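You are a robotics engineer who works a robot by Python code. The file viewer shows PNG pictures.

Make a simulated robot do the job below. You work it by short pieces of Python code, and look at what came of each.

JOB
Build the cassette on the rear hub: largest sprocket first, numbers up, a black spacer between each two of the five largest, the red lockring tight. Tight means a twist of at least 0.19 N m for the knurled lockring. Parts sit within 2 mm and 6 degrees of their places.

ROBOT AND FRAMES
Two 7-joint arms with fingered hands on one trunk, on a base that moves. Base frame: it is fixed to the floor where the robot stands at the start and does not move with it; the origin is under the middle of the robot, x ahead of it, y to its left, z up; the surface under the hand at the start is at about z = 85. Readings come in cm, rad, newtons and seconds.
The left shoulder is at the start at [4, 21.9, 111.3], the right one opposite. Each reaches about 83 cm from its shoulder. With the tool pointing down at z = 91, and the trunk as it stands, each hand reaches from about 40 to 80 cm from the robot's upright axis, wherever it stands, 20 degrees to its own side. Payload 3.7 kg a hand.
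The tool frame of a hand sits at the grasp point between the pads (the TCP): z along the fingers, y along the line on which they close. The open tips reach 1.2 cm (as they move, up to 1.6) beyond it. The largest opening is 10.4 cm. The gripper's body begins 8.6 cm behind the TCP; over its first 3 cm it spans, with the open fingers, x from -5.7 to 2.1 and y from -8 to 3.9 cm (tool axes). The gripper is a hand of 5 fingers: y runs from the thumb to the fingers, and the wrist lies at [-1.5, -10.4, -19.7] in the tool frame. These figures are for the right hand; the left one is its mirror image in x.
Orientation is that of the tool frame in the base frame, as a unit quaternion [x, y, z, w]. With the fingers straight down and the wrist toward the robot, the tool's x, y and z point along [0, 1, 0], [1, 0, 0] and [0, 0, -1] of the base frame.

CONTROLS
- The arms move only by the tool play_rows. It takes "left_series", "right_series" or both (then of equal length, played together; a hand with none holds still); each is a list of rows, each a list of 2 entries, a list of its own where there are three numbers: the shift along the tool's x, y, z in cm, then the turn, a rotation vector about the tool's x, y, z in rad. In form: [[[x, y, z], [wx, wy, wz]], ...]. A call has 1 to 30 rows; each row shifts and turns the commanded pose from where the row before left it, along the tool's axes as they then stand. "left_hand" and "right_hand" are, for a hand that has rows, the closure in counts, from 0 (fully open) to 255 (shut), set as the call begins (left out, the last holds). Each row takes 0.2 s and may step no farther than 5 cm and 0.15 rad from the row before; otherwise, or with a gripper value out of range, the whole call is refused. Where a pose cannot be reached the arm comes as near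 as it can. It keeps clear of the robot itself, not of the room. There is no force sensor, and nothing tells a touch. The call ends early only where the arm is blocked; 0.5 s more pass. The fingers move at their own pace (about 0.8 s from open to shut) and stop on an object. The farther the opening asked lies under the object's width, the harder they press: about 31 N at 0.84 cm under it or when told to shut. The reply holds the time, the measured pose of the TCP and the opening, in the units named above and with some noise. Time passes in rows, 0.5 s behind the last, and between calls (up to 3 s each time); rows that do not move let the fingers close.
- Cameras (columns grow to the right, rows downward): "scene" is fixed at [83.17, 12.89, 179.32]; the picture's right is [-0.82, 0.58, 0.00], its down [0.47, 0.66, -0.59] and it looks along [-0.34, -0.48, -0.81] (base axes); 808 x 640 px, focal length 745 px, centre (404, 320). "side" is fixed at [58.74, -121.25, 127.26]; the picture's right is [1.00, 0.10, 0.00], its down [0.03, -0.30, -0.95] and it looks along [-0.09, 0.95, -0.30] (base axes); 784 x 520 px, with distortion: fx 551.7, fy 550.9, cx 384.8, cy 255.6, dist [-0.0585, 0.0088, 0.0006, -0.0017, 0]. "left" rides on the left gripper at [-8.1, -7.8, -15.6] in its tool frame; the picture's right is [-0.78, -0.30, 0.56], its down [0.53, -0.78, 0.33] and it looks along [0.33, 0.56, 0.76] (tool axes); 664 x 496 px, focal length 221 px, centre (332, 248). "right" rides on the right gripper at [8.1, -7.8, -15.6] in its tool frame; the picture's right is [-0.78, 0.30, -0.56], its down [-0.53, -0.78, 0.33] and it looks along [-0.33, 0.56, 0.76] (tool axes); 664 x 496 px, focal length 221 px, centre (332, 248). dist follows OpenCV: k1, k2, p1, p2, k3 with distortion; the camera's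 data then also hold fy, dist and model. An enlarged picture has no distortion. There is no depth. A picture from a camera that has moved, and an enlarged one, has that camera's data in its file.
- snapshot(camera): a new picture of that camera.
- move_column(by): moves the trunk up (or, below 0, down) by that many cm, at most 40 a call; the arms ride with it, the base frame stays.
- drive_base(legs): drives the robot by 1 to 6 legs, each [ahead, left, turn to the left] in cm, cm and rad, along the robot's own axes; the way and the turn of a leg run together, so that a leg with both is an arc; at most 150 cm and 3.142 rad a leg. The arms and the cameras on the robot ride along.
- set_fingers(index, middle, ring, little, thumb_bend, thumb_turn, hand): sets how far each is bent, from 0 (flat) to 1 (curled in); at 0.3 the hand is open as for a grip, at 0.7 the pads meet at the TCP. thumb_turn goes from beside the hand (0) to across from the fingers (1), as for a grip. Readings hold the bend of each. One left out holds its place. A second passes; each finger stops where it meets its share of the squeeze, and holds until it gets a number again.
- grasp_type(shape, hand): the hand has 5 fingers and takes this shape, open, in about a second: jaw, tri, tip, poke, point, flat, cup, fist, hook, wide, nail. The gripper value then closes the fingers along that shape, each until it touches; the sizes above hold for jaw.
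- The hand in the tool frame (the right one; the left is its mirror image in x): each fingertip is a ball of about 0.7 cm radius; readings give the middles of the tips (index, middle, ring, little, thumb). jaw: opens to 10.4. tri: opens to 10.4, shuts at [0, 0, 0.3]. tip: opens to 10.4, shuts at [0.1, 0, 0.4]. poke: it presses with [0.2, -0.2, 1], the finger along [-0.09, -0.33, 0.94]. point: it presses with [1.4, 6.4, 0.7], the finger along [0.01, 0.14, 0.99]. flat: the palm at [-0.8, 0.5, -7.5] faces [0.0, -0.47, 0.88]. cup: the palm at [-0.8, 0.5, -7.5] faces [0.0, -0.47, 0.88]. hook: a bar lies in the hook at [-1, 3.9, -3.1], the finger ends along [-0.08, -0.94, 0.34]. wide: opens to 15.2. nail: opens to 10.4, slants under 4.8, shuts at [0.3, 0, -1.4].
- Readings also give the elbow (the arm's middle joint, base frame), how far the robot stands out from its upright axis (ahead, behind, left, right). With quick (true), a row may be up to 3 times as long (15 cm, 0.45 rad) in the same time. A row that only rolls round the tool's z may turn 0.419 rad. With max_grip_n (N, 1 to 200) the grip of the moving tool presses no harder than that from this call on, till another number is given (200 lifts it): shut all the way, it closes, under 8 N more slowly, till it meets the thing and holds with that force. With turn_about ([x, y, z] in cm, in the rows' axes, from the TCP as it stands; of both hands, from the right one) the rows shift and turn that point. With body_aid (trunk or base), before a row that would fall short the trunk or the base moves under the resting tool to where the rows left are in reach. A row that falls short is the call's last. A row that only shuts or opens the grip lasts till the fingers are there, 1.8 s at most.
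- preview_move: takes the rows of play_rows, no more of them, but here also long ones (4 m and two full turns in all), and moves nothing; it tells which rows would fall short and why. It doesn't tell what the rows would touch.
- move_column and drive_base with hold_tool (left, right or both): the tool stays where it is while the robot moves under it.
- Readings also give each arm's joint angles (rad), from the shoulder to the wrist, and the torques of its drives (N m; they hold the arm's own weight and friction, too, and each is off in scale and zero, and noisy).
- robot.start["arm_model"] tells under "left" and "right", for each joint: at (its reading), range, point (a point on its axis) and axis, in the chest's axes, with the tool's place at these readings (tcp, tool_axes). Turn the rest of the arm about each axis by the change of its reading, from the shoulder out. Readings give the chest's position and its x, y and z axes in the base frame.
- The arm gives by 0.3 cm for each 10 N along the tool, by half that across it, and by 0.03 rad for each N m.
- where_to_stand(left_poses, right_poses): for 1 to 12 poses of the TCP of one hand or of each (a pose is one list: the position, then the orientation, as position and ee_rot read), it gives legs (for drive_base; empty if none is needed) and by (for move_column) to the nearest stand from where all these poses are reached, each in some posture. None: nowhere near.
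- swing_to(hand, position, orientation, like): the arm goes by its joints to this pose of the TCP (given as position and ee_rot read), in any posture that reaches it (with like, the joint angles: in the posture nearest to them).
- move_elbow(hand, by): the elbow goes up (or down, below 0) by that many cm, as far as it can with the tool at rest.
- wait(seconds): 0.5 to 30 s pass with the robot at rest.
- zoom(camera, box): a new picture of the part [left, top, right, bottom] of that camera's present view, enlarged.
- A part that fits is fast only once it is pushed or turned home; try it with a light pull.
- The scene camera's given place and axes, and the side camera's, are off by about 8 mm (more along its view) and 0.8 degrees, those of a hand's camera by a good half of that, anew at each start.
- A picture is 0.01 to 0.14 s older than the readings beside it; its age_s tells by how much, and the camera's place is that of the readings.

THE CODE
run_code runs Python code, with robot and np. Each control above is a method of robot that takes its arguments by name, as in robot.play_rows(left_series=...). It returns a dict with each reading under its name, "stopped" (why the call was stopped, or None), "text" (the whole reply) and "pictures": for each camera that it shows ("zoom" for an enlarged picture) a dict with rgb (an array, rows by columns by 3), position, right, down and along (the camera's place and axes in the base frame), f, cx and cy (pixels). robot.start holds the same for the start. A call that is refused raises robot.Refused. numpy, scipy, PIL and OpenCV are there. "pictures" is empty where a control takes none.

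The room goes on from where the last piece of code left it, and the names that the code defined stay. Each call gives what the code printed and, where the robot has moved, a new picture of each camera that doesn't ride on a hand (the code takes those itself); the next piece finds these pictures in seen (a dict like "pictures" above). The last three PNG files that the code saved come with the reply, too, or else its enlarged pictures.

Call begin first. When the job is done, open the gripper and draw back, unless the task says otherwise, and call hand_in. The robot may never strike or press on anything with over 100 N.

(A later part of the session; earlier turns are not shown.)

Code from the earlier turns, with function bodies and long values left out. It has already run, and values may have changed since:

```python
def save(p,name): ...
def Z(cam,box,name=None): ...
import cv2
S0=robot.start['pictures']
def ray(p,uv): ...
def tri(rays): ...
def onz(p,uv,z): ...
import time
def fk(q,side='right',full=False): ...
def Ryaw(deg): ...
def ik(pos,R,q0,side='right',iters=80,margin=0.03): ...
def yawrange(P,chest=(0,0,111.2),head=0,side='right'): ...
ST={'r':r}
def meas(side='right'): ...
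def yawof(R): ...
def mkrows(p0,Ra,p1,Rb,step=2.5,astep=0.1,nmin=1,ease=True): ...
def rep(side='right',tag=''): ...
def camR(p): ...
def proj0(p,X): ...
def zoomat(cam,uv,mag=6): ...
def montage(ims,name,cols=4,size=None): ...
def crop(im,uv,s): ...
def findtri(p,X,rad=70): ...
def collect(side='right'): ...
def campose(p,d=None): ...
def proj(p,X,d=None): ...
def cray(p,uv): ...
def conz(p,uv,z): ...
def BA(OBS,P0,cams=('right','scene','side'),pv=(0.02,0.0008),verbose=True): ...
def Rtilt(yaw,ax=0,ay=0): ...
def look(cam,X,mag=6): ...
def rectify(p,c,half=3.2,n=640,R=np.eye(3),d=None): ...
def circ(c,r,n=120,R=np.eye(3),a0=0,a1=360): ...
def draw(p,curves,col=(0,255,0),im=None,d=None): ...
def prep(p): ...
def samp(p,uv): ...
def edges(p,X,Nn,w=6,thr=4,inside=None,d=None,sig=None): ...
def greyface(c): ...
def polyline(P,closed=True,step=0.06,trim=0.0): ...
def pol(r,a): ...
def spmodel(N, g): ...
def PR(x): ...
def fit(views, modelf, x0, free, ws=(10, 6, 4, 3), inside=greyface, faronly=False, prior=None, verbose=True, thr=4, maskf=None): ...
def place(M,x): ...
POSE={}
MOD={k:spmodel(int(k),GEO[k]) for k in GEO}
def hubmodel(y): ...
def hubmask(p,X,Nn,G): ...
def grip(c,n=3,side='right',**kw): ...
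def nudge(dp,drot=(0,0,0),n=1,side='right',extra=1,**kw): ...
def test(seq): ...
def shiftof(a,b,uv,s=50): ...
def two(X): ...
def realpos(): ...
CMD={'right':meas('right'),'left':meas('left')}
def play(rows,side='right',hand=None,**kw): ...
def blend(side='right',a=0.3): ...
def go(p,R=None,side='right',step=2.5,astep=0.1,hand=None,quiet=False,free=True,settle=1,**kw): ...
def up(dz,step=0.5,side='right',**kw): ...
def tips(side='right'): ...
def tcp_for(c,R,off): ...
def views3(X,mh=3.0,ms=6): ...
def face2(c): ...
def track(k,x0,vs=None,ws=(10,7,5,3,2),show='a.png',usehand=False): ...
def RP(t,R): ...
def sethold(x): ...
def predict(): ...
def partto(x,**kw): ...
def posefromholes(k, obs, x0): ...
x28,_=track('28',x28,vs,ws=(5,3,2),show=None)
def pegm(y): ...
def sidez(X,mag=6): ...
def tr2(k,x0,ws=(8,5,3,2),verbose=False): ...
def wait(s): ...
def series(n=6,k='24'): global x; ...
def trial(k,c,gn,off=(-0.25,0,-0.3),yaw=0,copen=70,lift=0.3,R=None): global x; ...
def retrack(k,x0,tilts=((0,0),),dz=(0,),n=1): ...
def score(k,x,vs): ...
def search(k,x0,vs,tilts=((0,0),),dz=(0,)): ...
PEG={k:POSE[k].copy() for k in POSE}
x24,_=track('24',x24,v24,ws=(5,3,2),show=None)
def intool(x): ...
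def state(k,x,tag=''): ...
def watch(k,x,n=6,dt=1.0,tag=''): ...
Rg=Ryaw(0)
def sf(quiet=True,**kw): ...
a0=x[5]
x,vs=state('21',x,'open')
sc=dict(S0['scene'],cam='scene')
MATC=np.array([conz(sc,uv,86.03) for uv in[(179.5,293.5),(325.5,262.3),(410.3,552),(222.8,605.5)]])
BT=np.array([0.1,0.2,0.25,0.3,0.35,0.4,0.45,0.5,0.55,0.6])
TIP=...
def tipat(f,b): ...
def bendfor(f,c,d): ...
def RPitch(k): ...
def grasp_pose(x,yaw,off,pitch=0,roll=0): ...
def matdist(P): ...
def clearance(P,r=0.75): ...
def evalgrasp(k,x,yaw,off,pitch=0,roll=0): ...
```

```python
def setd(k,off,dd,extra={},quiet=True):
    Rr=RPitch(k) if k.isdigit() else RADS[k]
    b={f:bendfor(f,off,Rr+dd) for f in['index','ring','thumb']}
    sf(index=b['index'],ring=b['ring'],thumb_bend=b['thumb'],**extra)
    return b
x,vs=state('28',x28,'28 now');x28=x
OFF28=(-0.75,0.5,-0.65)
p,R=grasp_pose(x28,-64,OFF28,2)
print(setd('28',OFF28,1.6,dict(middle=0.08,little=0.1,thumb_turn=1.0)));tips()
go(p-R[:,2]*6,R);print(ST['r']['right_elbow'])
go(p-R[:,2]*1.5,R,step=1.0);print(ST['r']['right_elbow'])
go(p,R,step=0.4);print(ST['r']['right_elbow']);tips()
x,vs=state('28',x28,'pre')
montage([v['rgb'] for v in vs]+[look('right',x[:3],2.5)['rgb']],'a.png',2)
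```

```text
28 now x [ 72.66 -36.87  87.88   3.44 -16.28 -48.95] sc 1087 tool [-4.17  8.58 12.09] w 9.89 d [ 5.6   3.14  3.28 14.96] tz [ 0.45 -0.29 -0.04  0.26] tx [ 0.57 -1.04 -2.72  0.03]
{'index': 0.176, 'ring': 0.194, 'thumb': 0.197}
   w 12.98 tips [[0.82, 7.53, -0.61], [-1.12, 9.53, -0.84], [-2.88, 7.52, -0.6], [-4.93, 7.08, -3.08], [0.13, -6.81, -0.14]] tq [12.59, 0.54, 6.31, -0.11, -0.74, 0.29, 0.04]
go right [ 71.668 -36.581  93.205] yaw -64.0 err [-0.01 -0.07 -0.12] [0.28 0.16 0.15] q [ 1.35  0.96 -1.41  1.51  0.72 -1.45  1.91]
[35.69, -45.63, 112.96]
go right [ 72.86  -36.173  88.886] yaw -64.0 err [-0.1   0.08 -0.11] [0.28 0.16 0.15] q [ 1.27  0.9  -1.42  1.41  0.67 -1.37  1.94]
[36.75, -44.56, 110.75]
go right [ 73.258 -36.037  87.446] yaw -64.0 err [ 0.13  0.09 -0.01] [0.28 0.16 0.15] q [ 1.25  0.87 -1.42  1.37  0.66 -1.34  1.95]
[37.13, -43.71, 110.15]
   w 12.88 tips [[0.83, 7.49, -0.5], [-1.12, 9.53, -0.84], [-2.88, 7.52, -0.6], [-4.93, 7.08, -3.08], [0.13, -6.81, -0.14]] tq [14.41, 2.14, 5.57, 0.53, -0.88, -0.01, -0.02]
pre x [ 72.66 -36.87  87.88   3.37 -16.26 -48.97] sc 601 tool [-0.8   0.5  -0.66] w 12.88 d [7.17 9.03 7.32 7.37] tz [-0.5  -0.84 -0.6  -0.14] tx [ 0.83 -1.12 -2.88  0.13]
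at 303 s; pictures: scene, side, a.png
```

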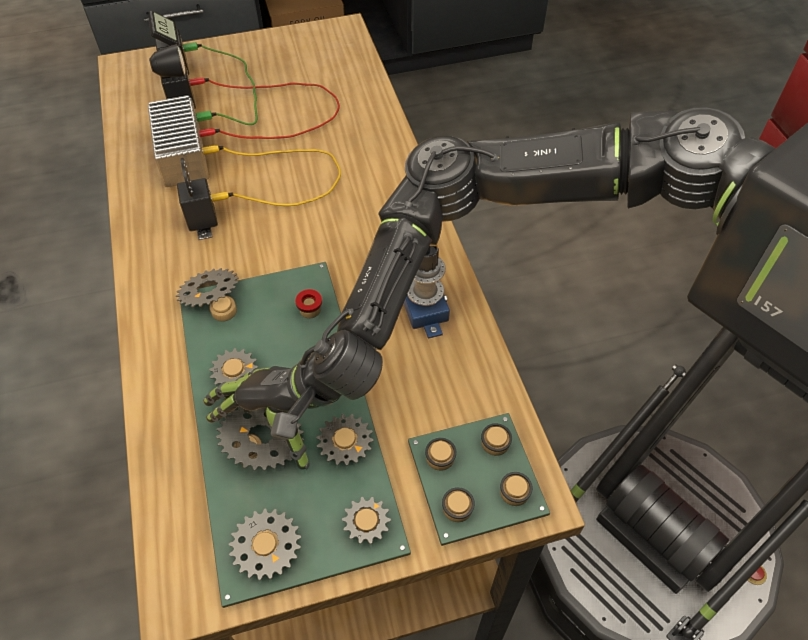

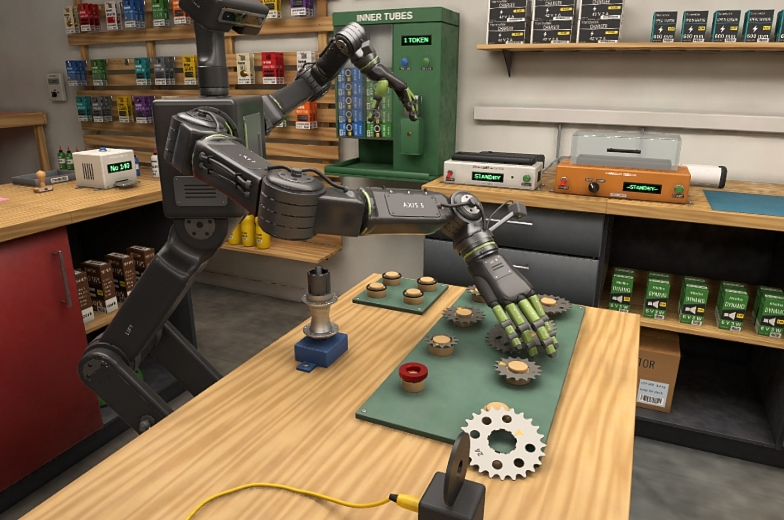

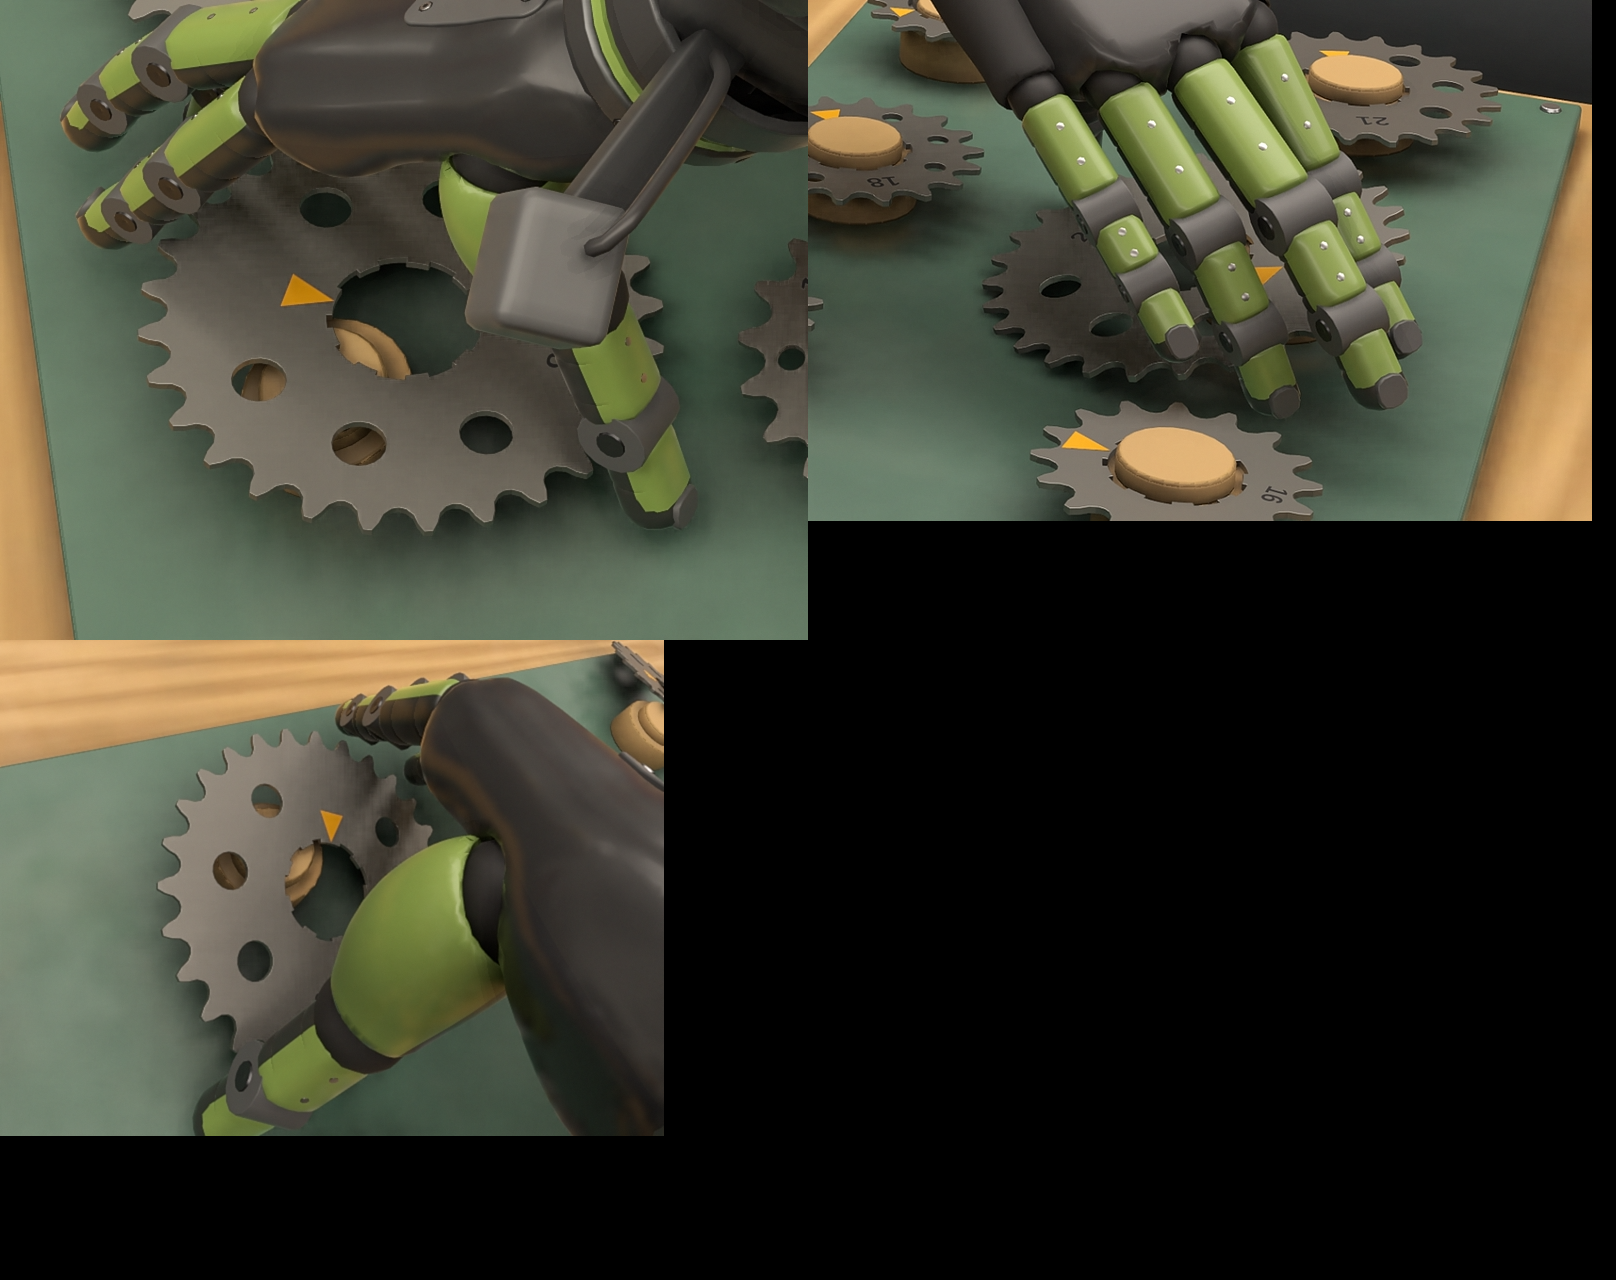

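```python
for dd in [1.15,0.95,0.82,0.7]:
    b=setd('28',OFF28,dd);x,vs=state('28',x,dd)
print(b)
montage([v['rgb'] for v in vs],'a.png',2)
```

```text
1.15 x [ 72.66 -36.87  87.88   3.37 -16.26 -48.98] sc 601 tool [-0.8   0.51 -0.66] w 12.1 d [6.98 9.03 7.   6.84] tz [-0.49 -0.84 -0.35 -0.02] tx [ 0.81 -1.12 -2.94 -0.02]
0.95 x [ 72.66 -36.87  87.88   3.35 -16.26 -48.98] sc 624 tool [-0.8   0.5  -0.66] w 11.71 d [6.81 9.03 6.61 6.62] tz [-0.29 -0.84 -0.34  0.07] tx [ 0.76 -1.12 -2.92  0.02]
0.82 x [ 72.64 -36.81  87.89   4.47 -16.23 -49.73] sc 641 tool [-0.78  0.45 -0.67] w 11.51 d [6.51 9.09 6.57 6.71] tz [-0.1  -0.84 -0.16  0.08] tx [ 0.71 -1.12 -2.8   0.24]
0.7 x [ 72.65 -36.84  87.88   3.24 -16.3  -49.27] sc 623 tool [-0.79  0.47 -0.66] w 11.67 d [6.78 9.06 6.47 6.63] tz [-0.3  -0.84 -0.16  0.06] tx [ 0.82 -1.12 -2.81  0.27]
{'index': 0.24100000000000002, 'ring': 0.26, 'thumb': 0.309}
at 307 s; pictures: scene, side, a.png
```

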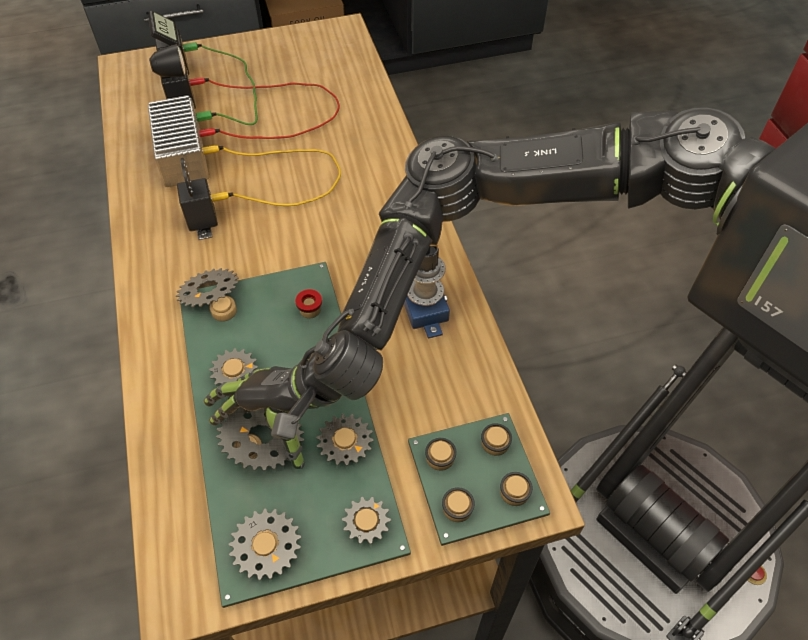

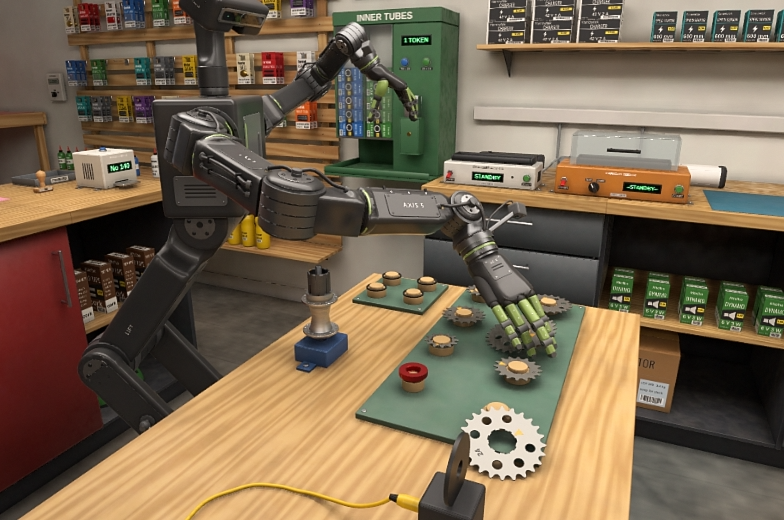

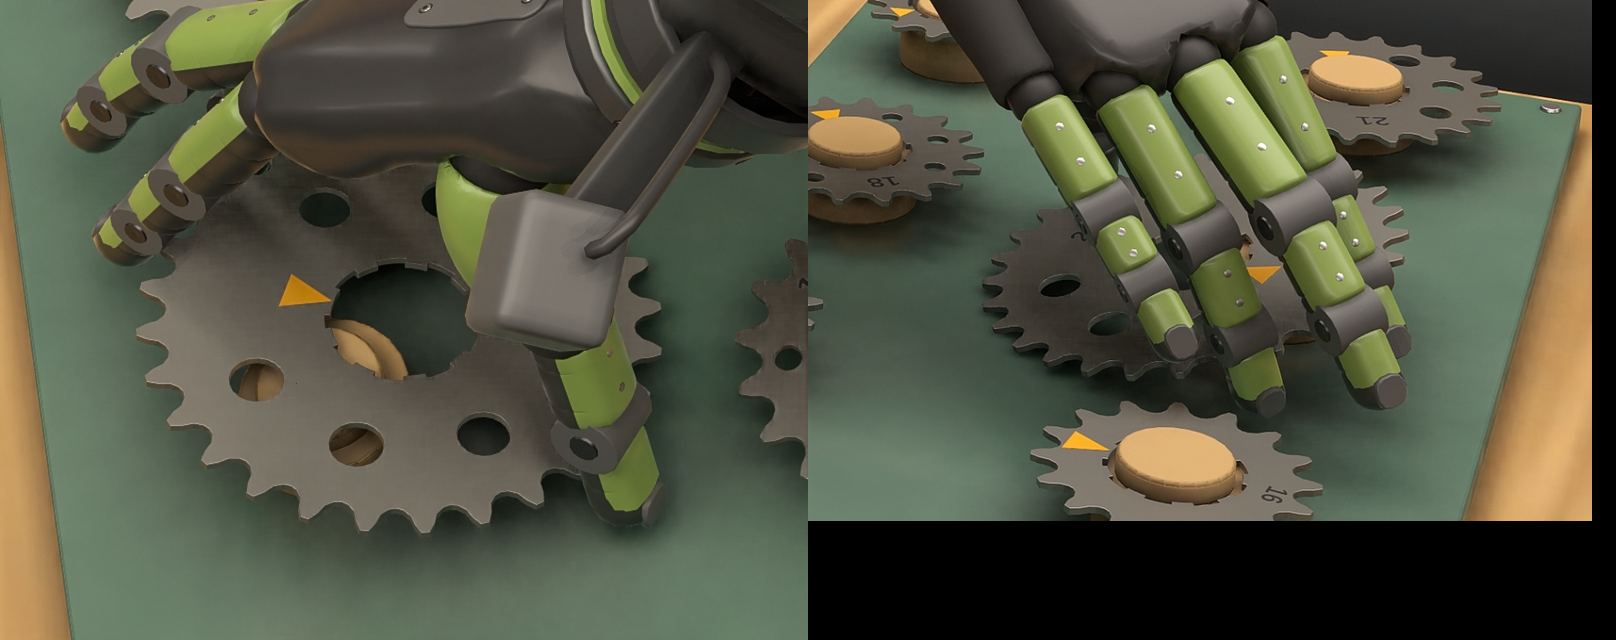

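```python
x=watch('28',x,3,0.7,'hold');print(ST['r']['right_bend'])
up(0.3,step=0.15,free=False,quiet=True);x[2]+=0.15
x,vs=state('28',x,'lift')
x=watch('28',x,3,1.0,'hold')
x,vs=state('28',x,'')
montage([v['rgb'] for v in vs],'a.png',2)
```

```text
hold x [ 72.65 -36.84  87.88   3.24 -16.29 -49.28] sc 641 tool [-0.8   0.47 -0.66] w 11.62 d [6.72 9.06 6.33 6.63] tz [-0.26 -0.84 -0.08  0.06] tx [ 0.79 -1.12 -2.83  0.27]
hold x [ 72.65 -36.84  87.88   3.26 -16.3  -49.29] sc 624 tool [-0.79  0.47 -0.66] w 11.62 d [6.72 9.06 6.33 6.63] tz [-0.26 -0.84 -0.08  0.06] tx [ 0.79 -1.12 -2.83  0.27]
hold x [ 72.65 -36.84  87.88   3.28 -16.3  -49.28] sc 640 tool [-0.79  0.47 -0.66] w 11.62 d [6.72 9.06 6.33 6.63] tz [-0.26 -0.84 -0.08  0.06] tx [ 0.79 -1.12 -2.83  0.27]
[0.22, 0.08, 0.26, 0.11, 0.21, 0.97]
lift x [ 72.5  -36.68  87.88   3.23 -16.35 -50.45] sc 646 tool [-0.94  0.26 -0.4 ] w 11.38 d [6.52 9.27 6.61 6.54] tz [-0.11 -0.84 -0.19  0.08] tx [ 0.57 -1.12 -2.81  0.3 ]
hold x [ 72.59 -36.8   87.88   3.2  -16.36 -50.8 ] sc 664 tool [-0.9   0.4  -0.39] w 11.39 d [6.52 9.13 6.52 6.56] tz [-0.08 -0.84 -0.1   0.19] tx [ 0.57 -1.12 -2.84  0.38]
hold x [ 72.62 -36.78  87.88   3.48 -16.27 -50.51] sc 625 tool [-0.87  0.39 -0.38] w 11.4 d [6.6  9.14 6.54 6.65] tz [-0.07 -0.84 -0.1   0.08] tx [ 0.71 -1.12 -2.84  0.47]
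hold x [ 72.62 -36.77  87.88   3.43 -16.3  -50.49] sc 636 tool [-0.87  0.39 -0.38] w 11.4 d [6.6  9.14 6.54 6.65] tz [-0.07 -0.84 -0.1   0.08] tx [ 0.71 -1.12 -2.84  0.47]
 x [ 72.62 -36.78  87.88   3.4  -16.29 -50.49] sc 635 tool [-0.87  0.4  -0.38] w 11.4 d [6.6  9.14 6.54 6.65] tz [-0.07 -0.84 -0.1   0.08] tx [ 0.71 -1.12 -2.84  0.47]
at 313 s; pictures: scene, side, a.png
```

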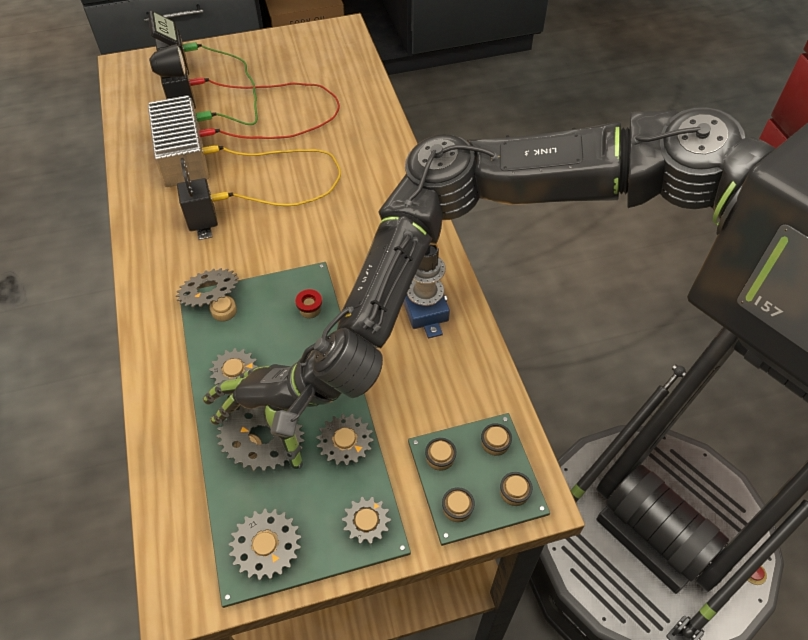

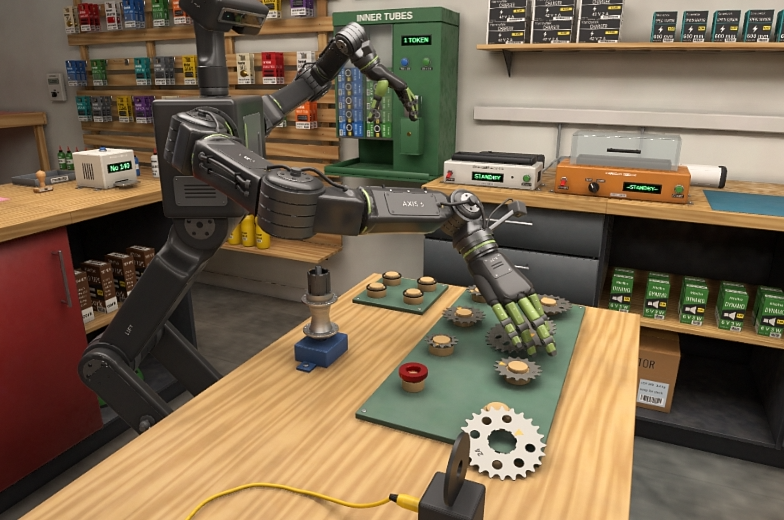

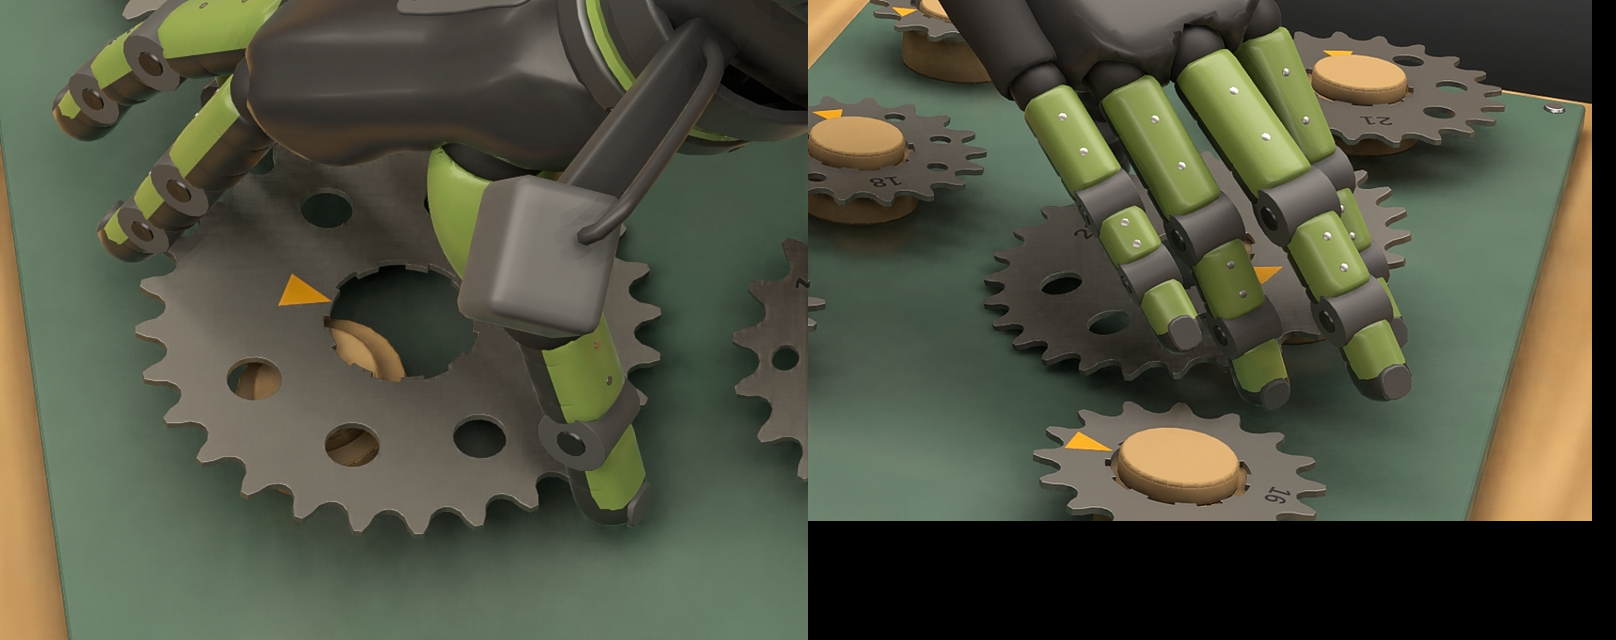

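```python
setd('28',OFF28,1.4,dict(thumb_turn=1.0))
x,vs=state('28',x,'open')
OFF28=(-0.6,0.5,-0.75)
p,R=grasp_pose(x,-64,OFF28,2);go(p,R,step=0.4)
def setd4(k,off,df,dt,extra={}):
    b={f:bendfor(f,off,RPitch(k)+(dt if f=='thumb' else df)) for f in['index','middle','ring','thumb']}
    sf(index=b['index'],middle=b['middle'],ring=b['ring'],thumb_bend=b['thumb'],**extra);return b
ims=[]
for df,dt in [(1.1,1.1),(0.45,0.25)]:
    b=setd4('28',OFF28,df,dt);x,vs=state('28',x,(df,dt));print(b,ST['r']['right_bend']);ims.append(vs[0]['rgb'])
x=watch('28',x,3,0.7,'hold');print(ST['r']['right_bend'])
montage(ims,'a.png',2)
```

```text
open x [ 72.61 -36.79  87.88   2.95 -16.36 -50.11] sc 619 tool [-0.89  0.4  -0.38] w 12.68 d [7.23 9.13 7.17 7.14] tz [-0.49 -0.84 -0.47 -0.02] tx [ 0.94 -1.12 -2.91 -0.11]
go right [ 73.104 -36.017  87.302] yaw -64.1 err [ 0.03 -0.22  0.03] [-0.18  0.25  0.21] q [ 1.25  0.88 -1.43  1.38  0.64 -1.35  1.96]
(1.1, 1.1) x [ 72.61 -36.79  87.88   2.96 -16.33 -50.12] sc 600 tool [-0.58  0.43 -0.74] w 12.0 d [6.81 6.93 6.96 6.79] tz [-0.32  0.13 -0.31  0.03] tx [ 0.81 -1.14 -2.87 -0.08]
{'index': 0.21000000000000002, 'middle': 0.221, 'ring': 0.234, 'thumb': 0.26} [0.21, 0.22, 0.23, 0.11, 0.24, 0.98]
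(0.45, 0.25) x [ 72.61 -36.75  87.95   2.64 -13.6  -51.52] sc 599 tool [-0.54  0.4  -0.8 ] w 11.41 d [6.55 6.04 6.19 6.41] tz [-0.09  0.23 -0.16  0.08] tx [ 0.72 -1.21 -2.81  0.11]
{'index': 0.256, 'middle': 0.261, 'ring': 0.28200000000000003, 'thumb': 0.344} [0.23, 0.27, 0.29, 0.11, 0.07, 0.97]
hold x [ 72.59 -36.72  87.93   2.54 -14.04 -51.44] sc 610 tool [-0.55  0.37 -0.79] w 11.42 d [6.47 6.07 6.21 6.63] tz [-0.13  0.23 -0.01  0.06] tx [ 0.73 -1.21 -2.87  0.11]
hold x [ 72.6  -36.72  87.93   2.54 -14.07 -51.42] sc 617 tool [-0.55  0.37 -0.79] w 11.42 d [6.47 6.07 6.21 6.63] tz [-0.13  0.23 -0.01  0.06] tx [ 0.73 -1.21 -2.87  0.11]
hold x [ 72.6  -36.72  87.93   2.56 -14.08 -51.43] sc 610 tool [-0.55  0.37 -0.79] w 11.42 d [6.47 6.07 6.21 6.63] tz [-0.13  0.23 -0.01  0.06] tx [ 0.73 -1.21 -2.87  0.11]
[0.24, 0.27, 0.29, 0.11, 0.08, 0.97]
at 319 s; pictures: scene, side, a.png
```

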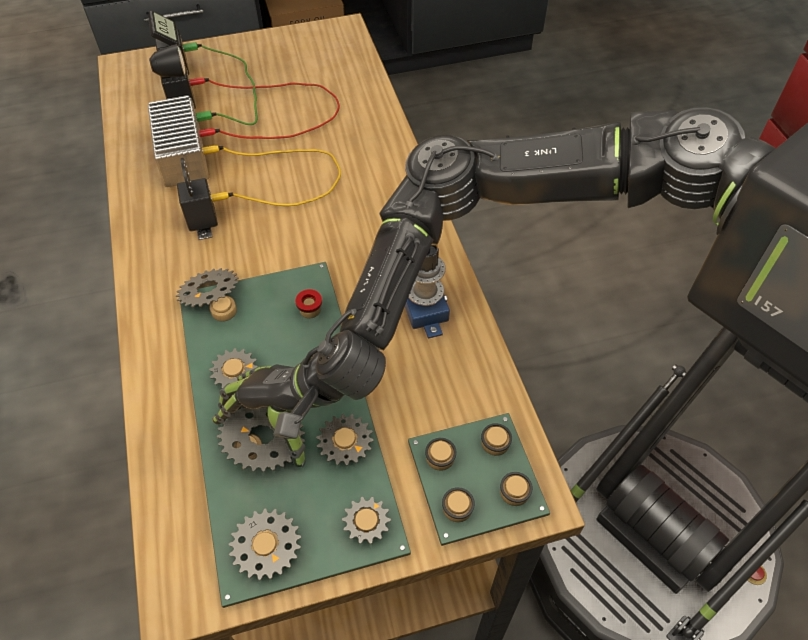

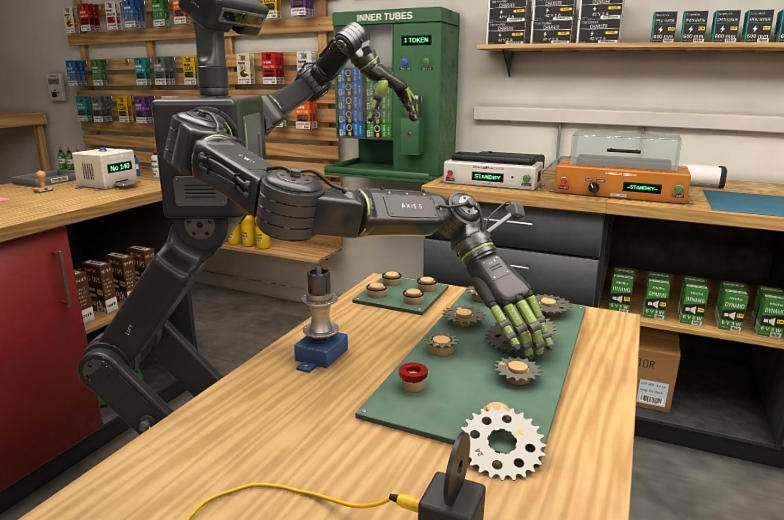

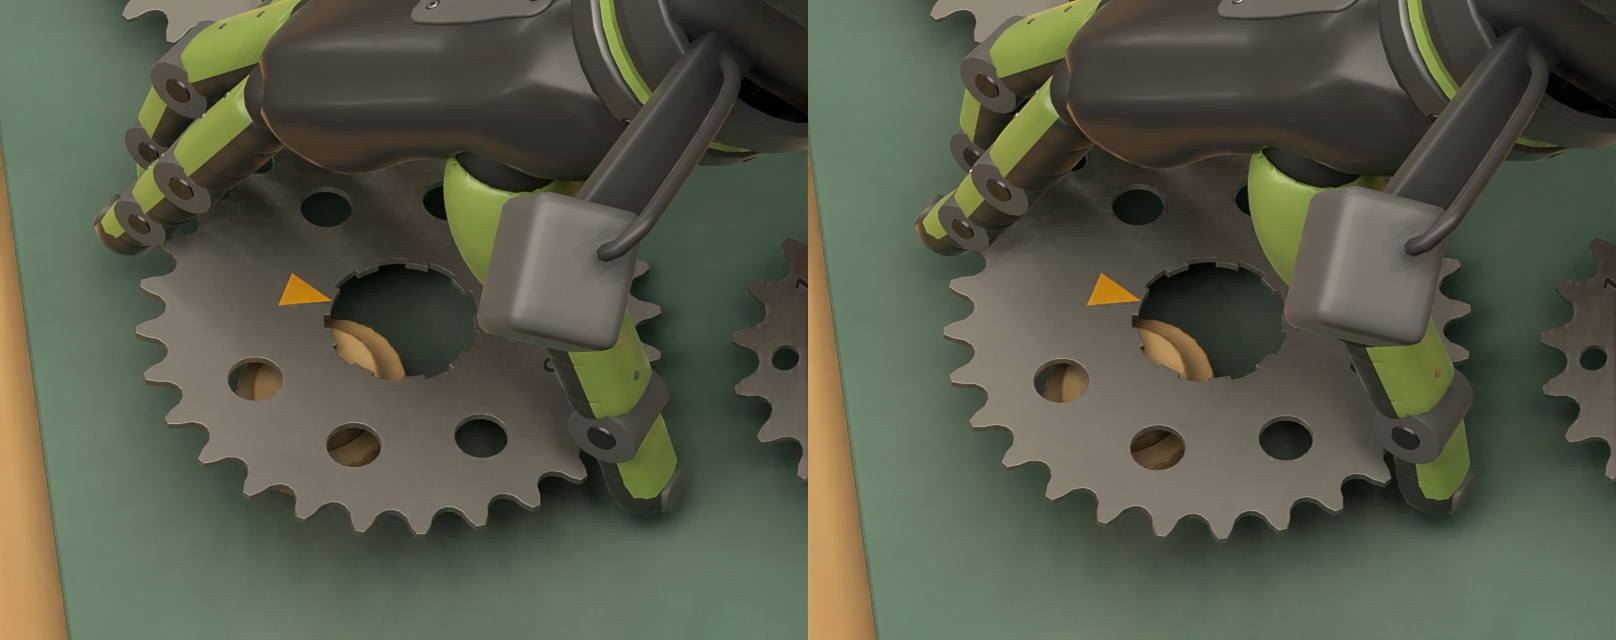

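```python
sf(index=0.28,middle=0.265,ring=0.285,thumb_bend=0.385);x,vs=state('28',x,'more');print(ST['r']['right_bend']);ims=[vs[0]['rgb']]
x=watch('28',x,2,0.7,'hold')
up(0.3,step=0.15,free=False,quiet=True);x[2]+=0.15
x,vs=state('28',x,'lift')
x=watch('28',x,3,1.0,'hold')
x,vs=state('28',x,'');print(ST['r']['right_bend'])
montage(ims+[v['rgb'] for v in vs]+[look('right',x[:3],2.5)['rgb']],'a.png',2)
```

```text
more x [ 72.59 -36.62  87.87   2.74 -14.55 -51.34] sc 104 tool [-0.53  0.27 -0.72] w 11.67 d [6.06 6.45 6.41 7.25] tz [ 0.11  0.32 -0.04 -0.22] tx [ 0.57 -1.18 -2.84  0.01]
[0.27, 0.26, 0.28, 0.11, 0.15, 0.97]
hold x [ 72.62 -36.58  87.83   2.58 -14.51 -52.01] sc 102 tool [-0.5   0.25 -0.67] w 11.67 d [6.07 6.37 6.44 7.23] tz [ 0.11  0.18 -0.04 -0.22] tx [ 0.57 -1.22 -2.84  0.01]
hold x [ 72.61 -36.61  87.85   3.11 -15.24 -53.06] sc 99 tool [-0.51  0.27 -0.69] w 11.67 d [6.05 6.35 6.41 7.25] tz [ 0.11  0.18 -0.04 -0.22] tx [ 0.57 -1.22 -2.84  0.01]
lift x [ 72.62 -36.5   87.98   4.74 -13.58 -53.17] sc 103 tool [-0.5   0.17 -0.52] w 11.54 d [6.05 6.45 6.51 7.05] tz [ 0.17  0.18 -0.04 -0.23] tx [ 0.56 -1.22 -2.84 -0.11]
hold x [ 72.66 -36.47  88.     4.6  -13.62 -53.25] sc 97 tool [-0.44  0.17 -0.53] w 11.54 d [6.05 6.46 6.54 7.04] tz [ 0.17  0.18 -0.04 -0.23] tx [ 0.56 -1.22 -2.84 -0.11]
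hold x [ 72.64 -36.47  87.99   4.45 -13.83 -53.42] sc 89 tool [-0.46  0.16 -0.52] w 11.54 d [6.06 6.47 6.54 7.04] tz [ 0.17  0.18 -0.04 -0.23] tx [ 0.56 -1.22 -2.84 -0.11]
hold x [ 72.62 -36.46  87.99   4.47 -13.99 -53.74] sc 95 tool [-0.48  0.14 -0.53] w 11.54 d [6.08 6.48 6.55 7.02] tz [ 0.17  0.18 -0.04 -0.23] tx [ 0.56 -1.22 -2.84 -0.11]
 x [ 72.62 -36.44  87.99   4.39 -13.95 -53.77] sc 104 tool [-0.47  0.12 -0.52] w 11.54 d [6.1  6.5  6.57 7.  ] tz [ 0.17  0.18 -0.04 -0.23] tx [ 0.56 -1.22 -2.84 -0.11]
[0.28, 0.26, 0.28, 0.11, 0.14, 0.97]
at 325 s; pictures: scene, side, a.png
```

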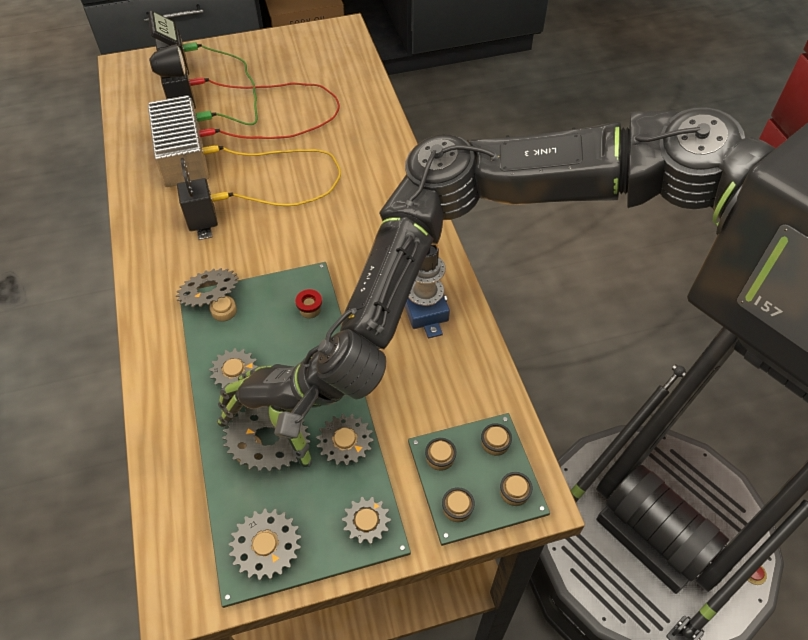

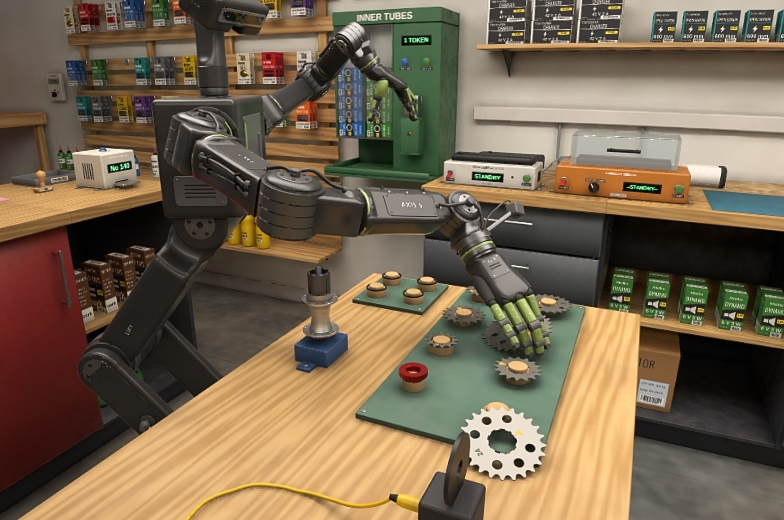

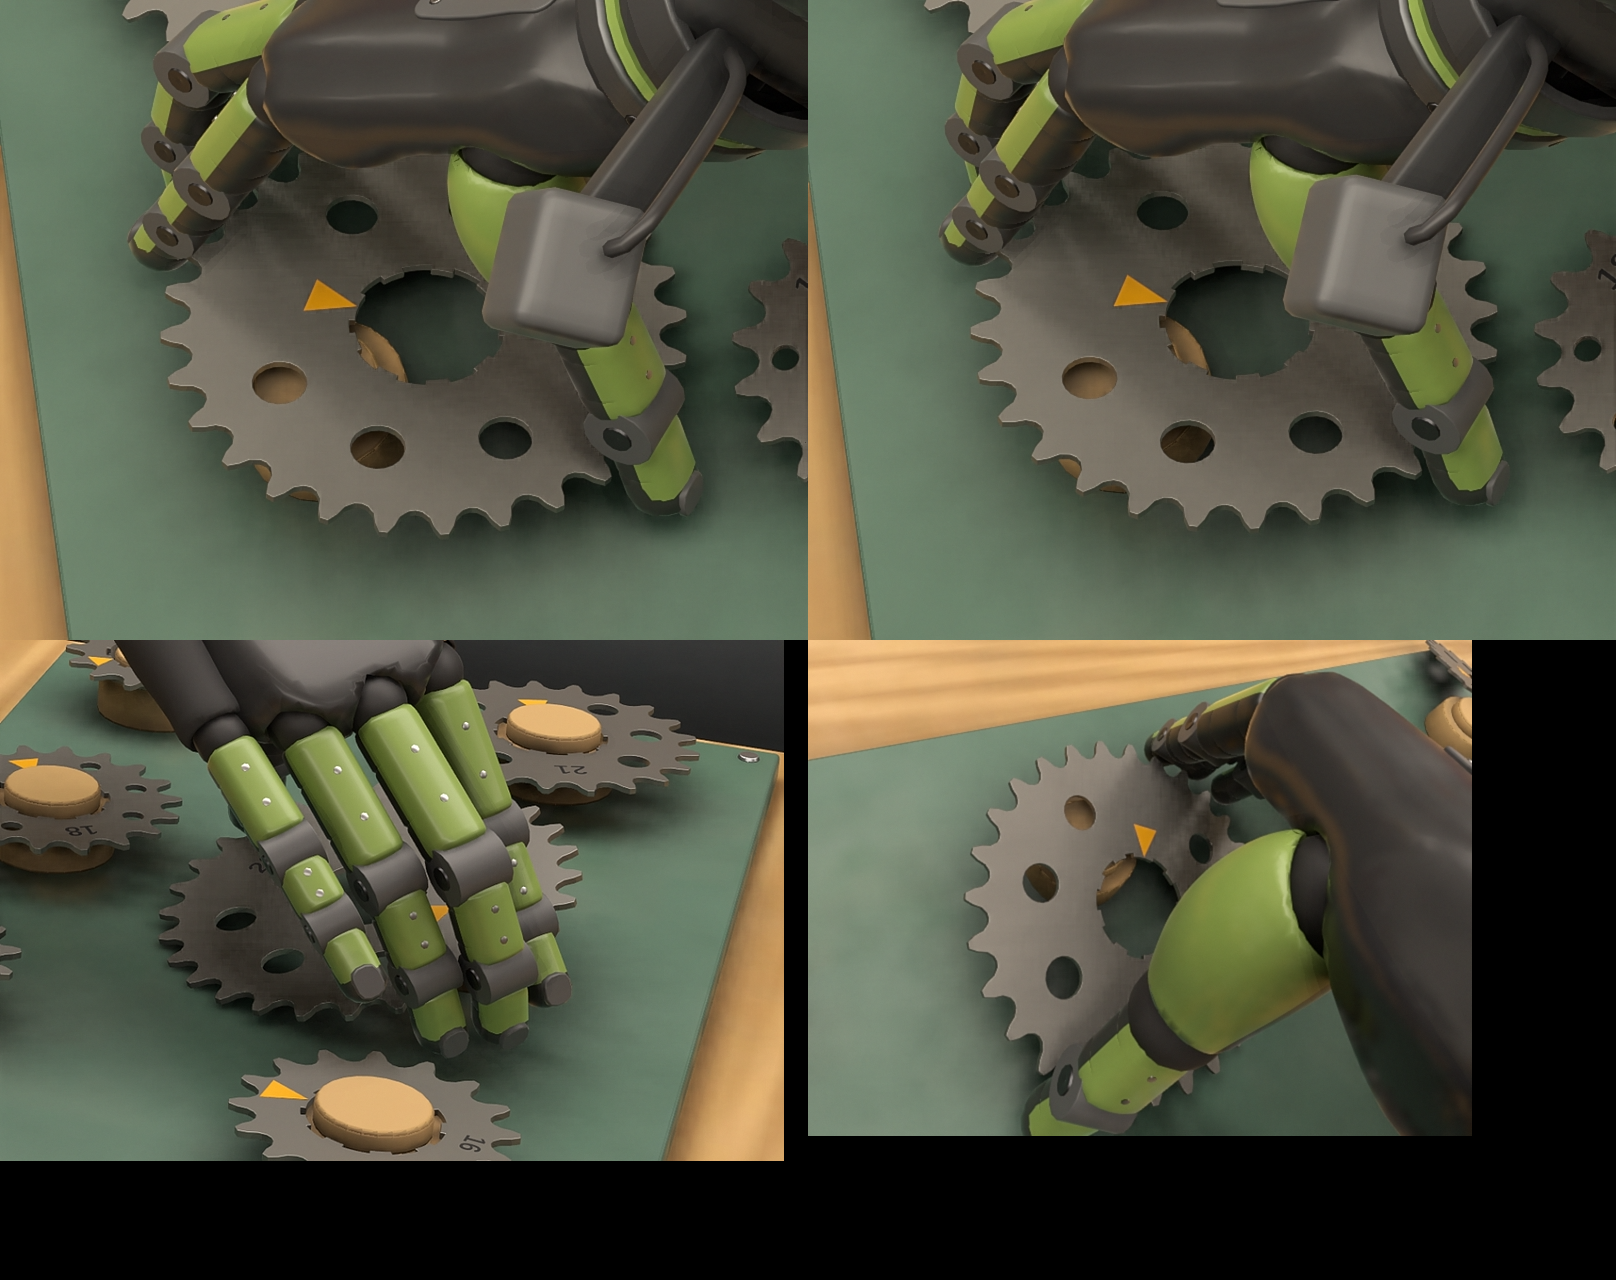

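```python
rng=np.random.default_rng(0)
def gsearch(k,x0,vs,sp=(0.5,0.5,0.25,3,3,3),n=40,good=None,verbose=False):
    M=MOD[k];best=(-1,None)
    good=good or 0.42*len(M[0])*len(vs)
    for i in range(n):
        x=np.array(x0,float)+(rng.normal(size=6)*sp if i else 0)
        try:
            x=fit(vs,lambda x:place(M,x),x,range(6),ws=(14,10,6),inside=face2,verbose=False,prior=(1,1,1,10,10,10))
            if score(k,x,vs)>0.5*good: x=fit(vs,lambda x:place(M,x),x,range(6),ws=(4,3,2),inside=face2,verbose=False)
        except Exception as e: continue
        s=score(k,x,vs)
        if s>best[0]:best=(s,x)
        if s>good:break
    if verbose:print('   tries',i+1,best)
    return best[1]
def tr2(k,x0,ws=None,verbose=False):
    vs=[look('scene',x0[:3]),look('side',x0[:3])]
    return gsearch(k,x0,vs,good=0.33*len(MOD[k][0])*2,verbose=verbose),vs
t=time.time();x=gsearch('28',x+[-.3,.3,0,0,0,0],vs,good=450,verbose=True);print(time.time()-t)
x,vs=state('28',x);t_,R_=PR(x);print('lowest',circ(t_,5.93,360,R_)[:,2].min()-0.17)
print(ST['r']['right_fingertips'])
```

```text
tries 1 (np.int64(631), array([ 72.103, -36.136,  87.913,   5.701, -16.063, -50.574]))
0.48163294792175293
 x [ 72.1  -36.13  87.92   5.7  -16.06 -50.58] sc 625 tool [-0.8  -0.38 -0.57] w 11.54 d [6.65 6.98 6.94 6.52] tz [ 0.17  0.18 -0.04 -0.23] tx [ 0.56 -1.22 -2.84 -0.11]
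lowest 86.00922025350629
[[0.56, 6.13, 0.17], [-1.22, 6.58, 0.18], [-2.84, 6.25, -0.04], [-4.93, 7.08, -3.08], [-0.11, -6.87, -0.23]]
at 325 s; pictures: 799_zoom.png, 800_zoom.png
```

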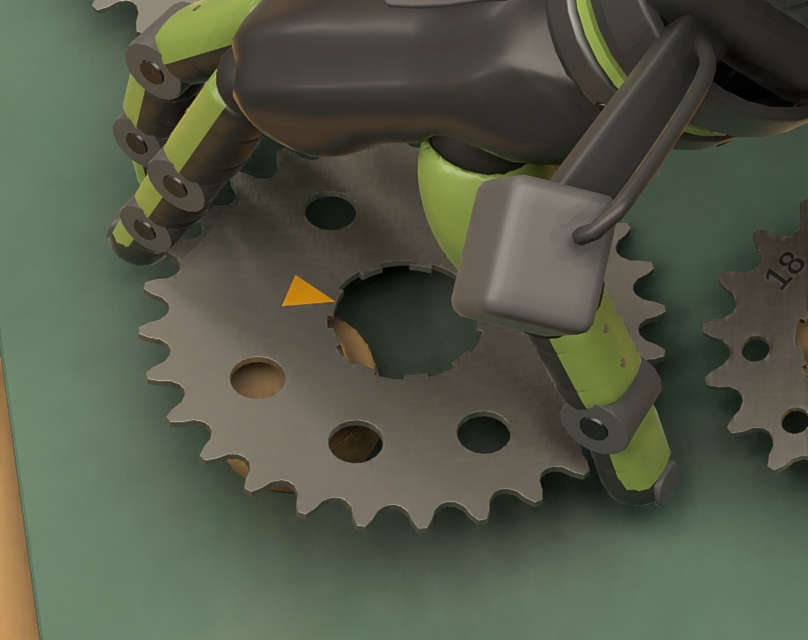

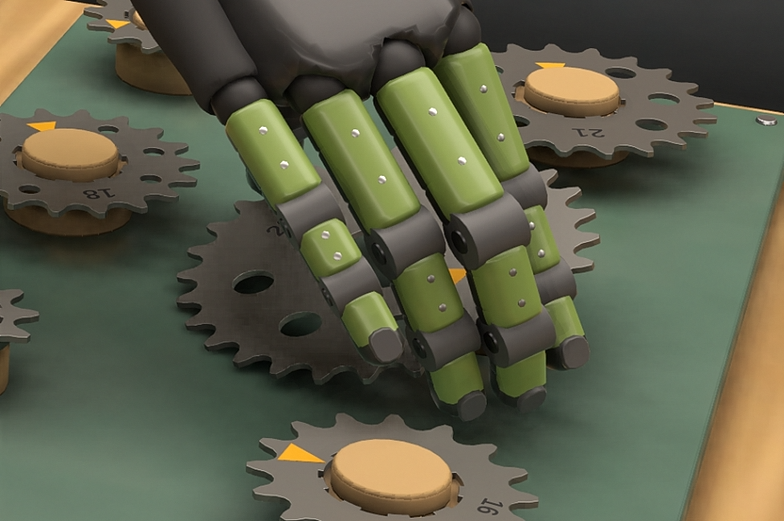

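```python
sf(index=0.17,middle=0.17,ring=0.19,thumb_bend=0.05)
p,R=CMD['right'];go(p-R[:,2]*6,R,step=1.0,quiet=True)
x28,vs=state('28',x,'left as')
go([58,-48,106],Ryaw(10),quiet=True)
ims=[]
for tt in [1.0,0.8,0.6,0.4]:
    for b in [0.3,0.45,0.6]:
        sf(thumb_bend=b,thumb_turn=tt);r=ST['r'];print(tt,b,r['right_fingertips'][4],r['right_bend'][4:])
        if b==0.45: 
            ims.append(look('side',meas()[0]+[0,0,4],4)['rgb']);ims.append(look('scene',meas()[0]+[-2,0,4],4)['rgb'])
montage(ims,'a.png',4,480)
```

```text
left as x [ 72.09 -36.11  87.84  -2.57 -15.98 -51.39] sc 1019 tool [-0.84 -0.39  5.54] w 13.8 d [8.27 8.48 8.19 7.2 ] tz [-0.6  -0.09 -0.6  -0.58] tx [ 0.82 -1.09 -2.91 -0.24]
1.0 0.3 [0.01, -6.02, 0.22] [0.24, 0.98]
1.0 0.45 [-0.12, -4.81, 0.24] [0.33, 1.0]
1.0 0.6 [-0.31, -3.56, 0.48] [0.11, 1.0]
0.8 0.3 [3.01, -6.15, -0.17] [0.29, 0.78]
0.8 0.45 [2.96, -5.2, -0.09] [0.33, 0.85]
0.8 0.6 [2.68, -3.86, 0.42] [0.11, 0.85]
0.6 0.3 [5.8, -5.87, -1.27] [0.33, 0.59]
0.6 0.45 [5.79, -4.84, -0.96] [0.11, 0.67]
0.6 0.6 [5.48, -3.6, -0.65] [0.33, 0.65]
0.4 0.3 [8.23, -5.19, -2.97] [0.28, 0.4]
0.4 0.45 [7.92, -3.35, -2.55] [0.42, 0.37]
0.4 0.6 [7.14, -1.63, -2.19] [0.39, 0.26]
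at 344 s; pictures: scene, side, a.png
```

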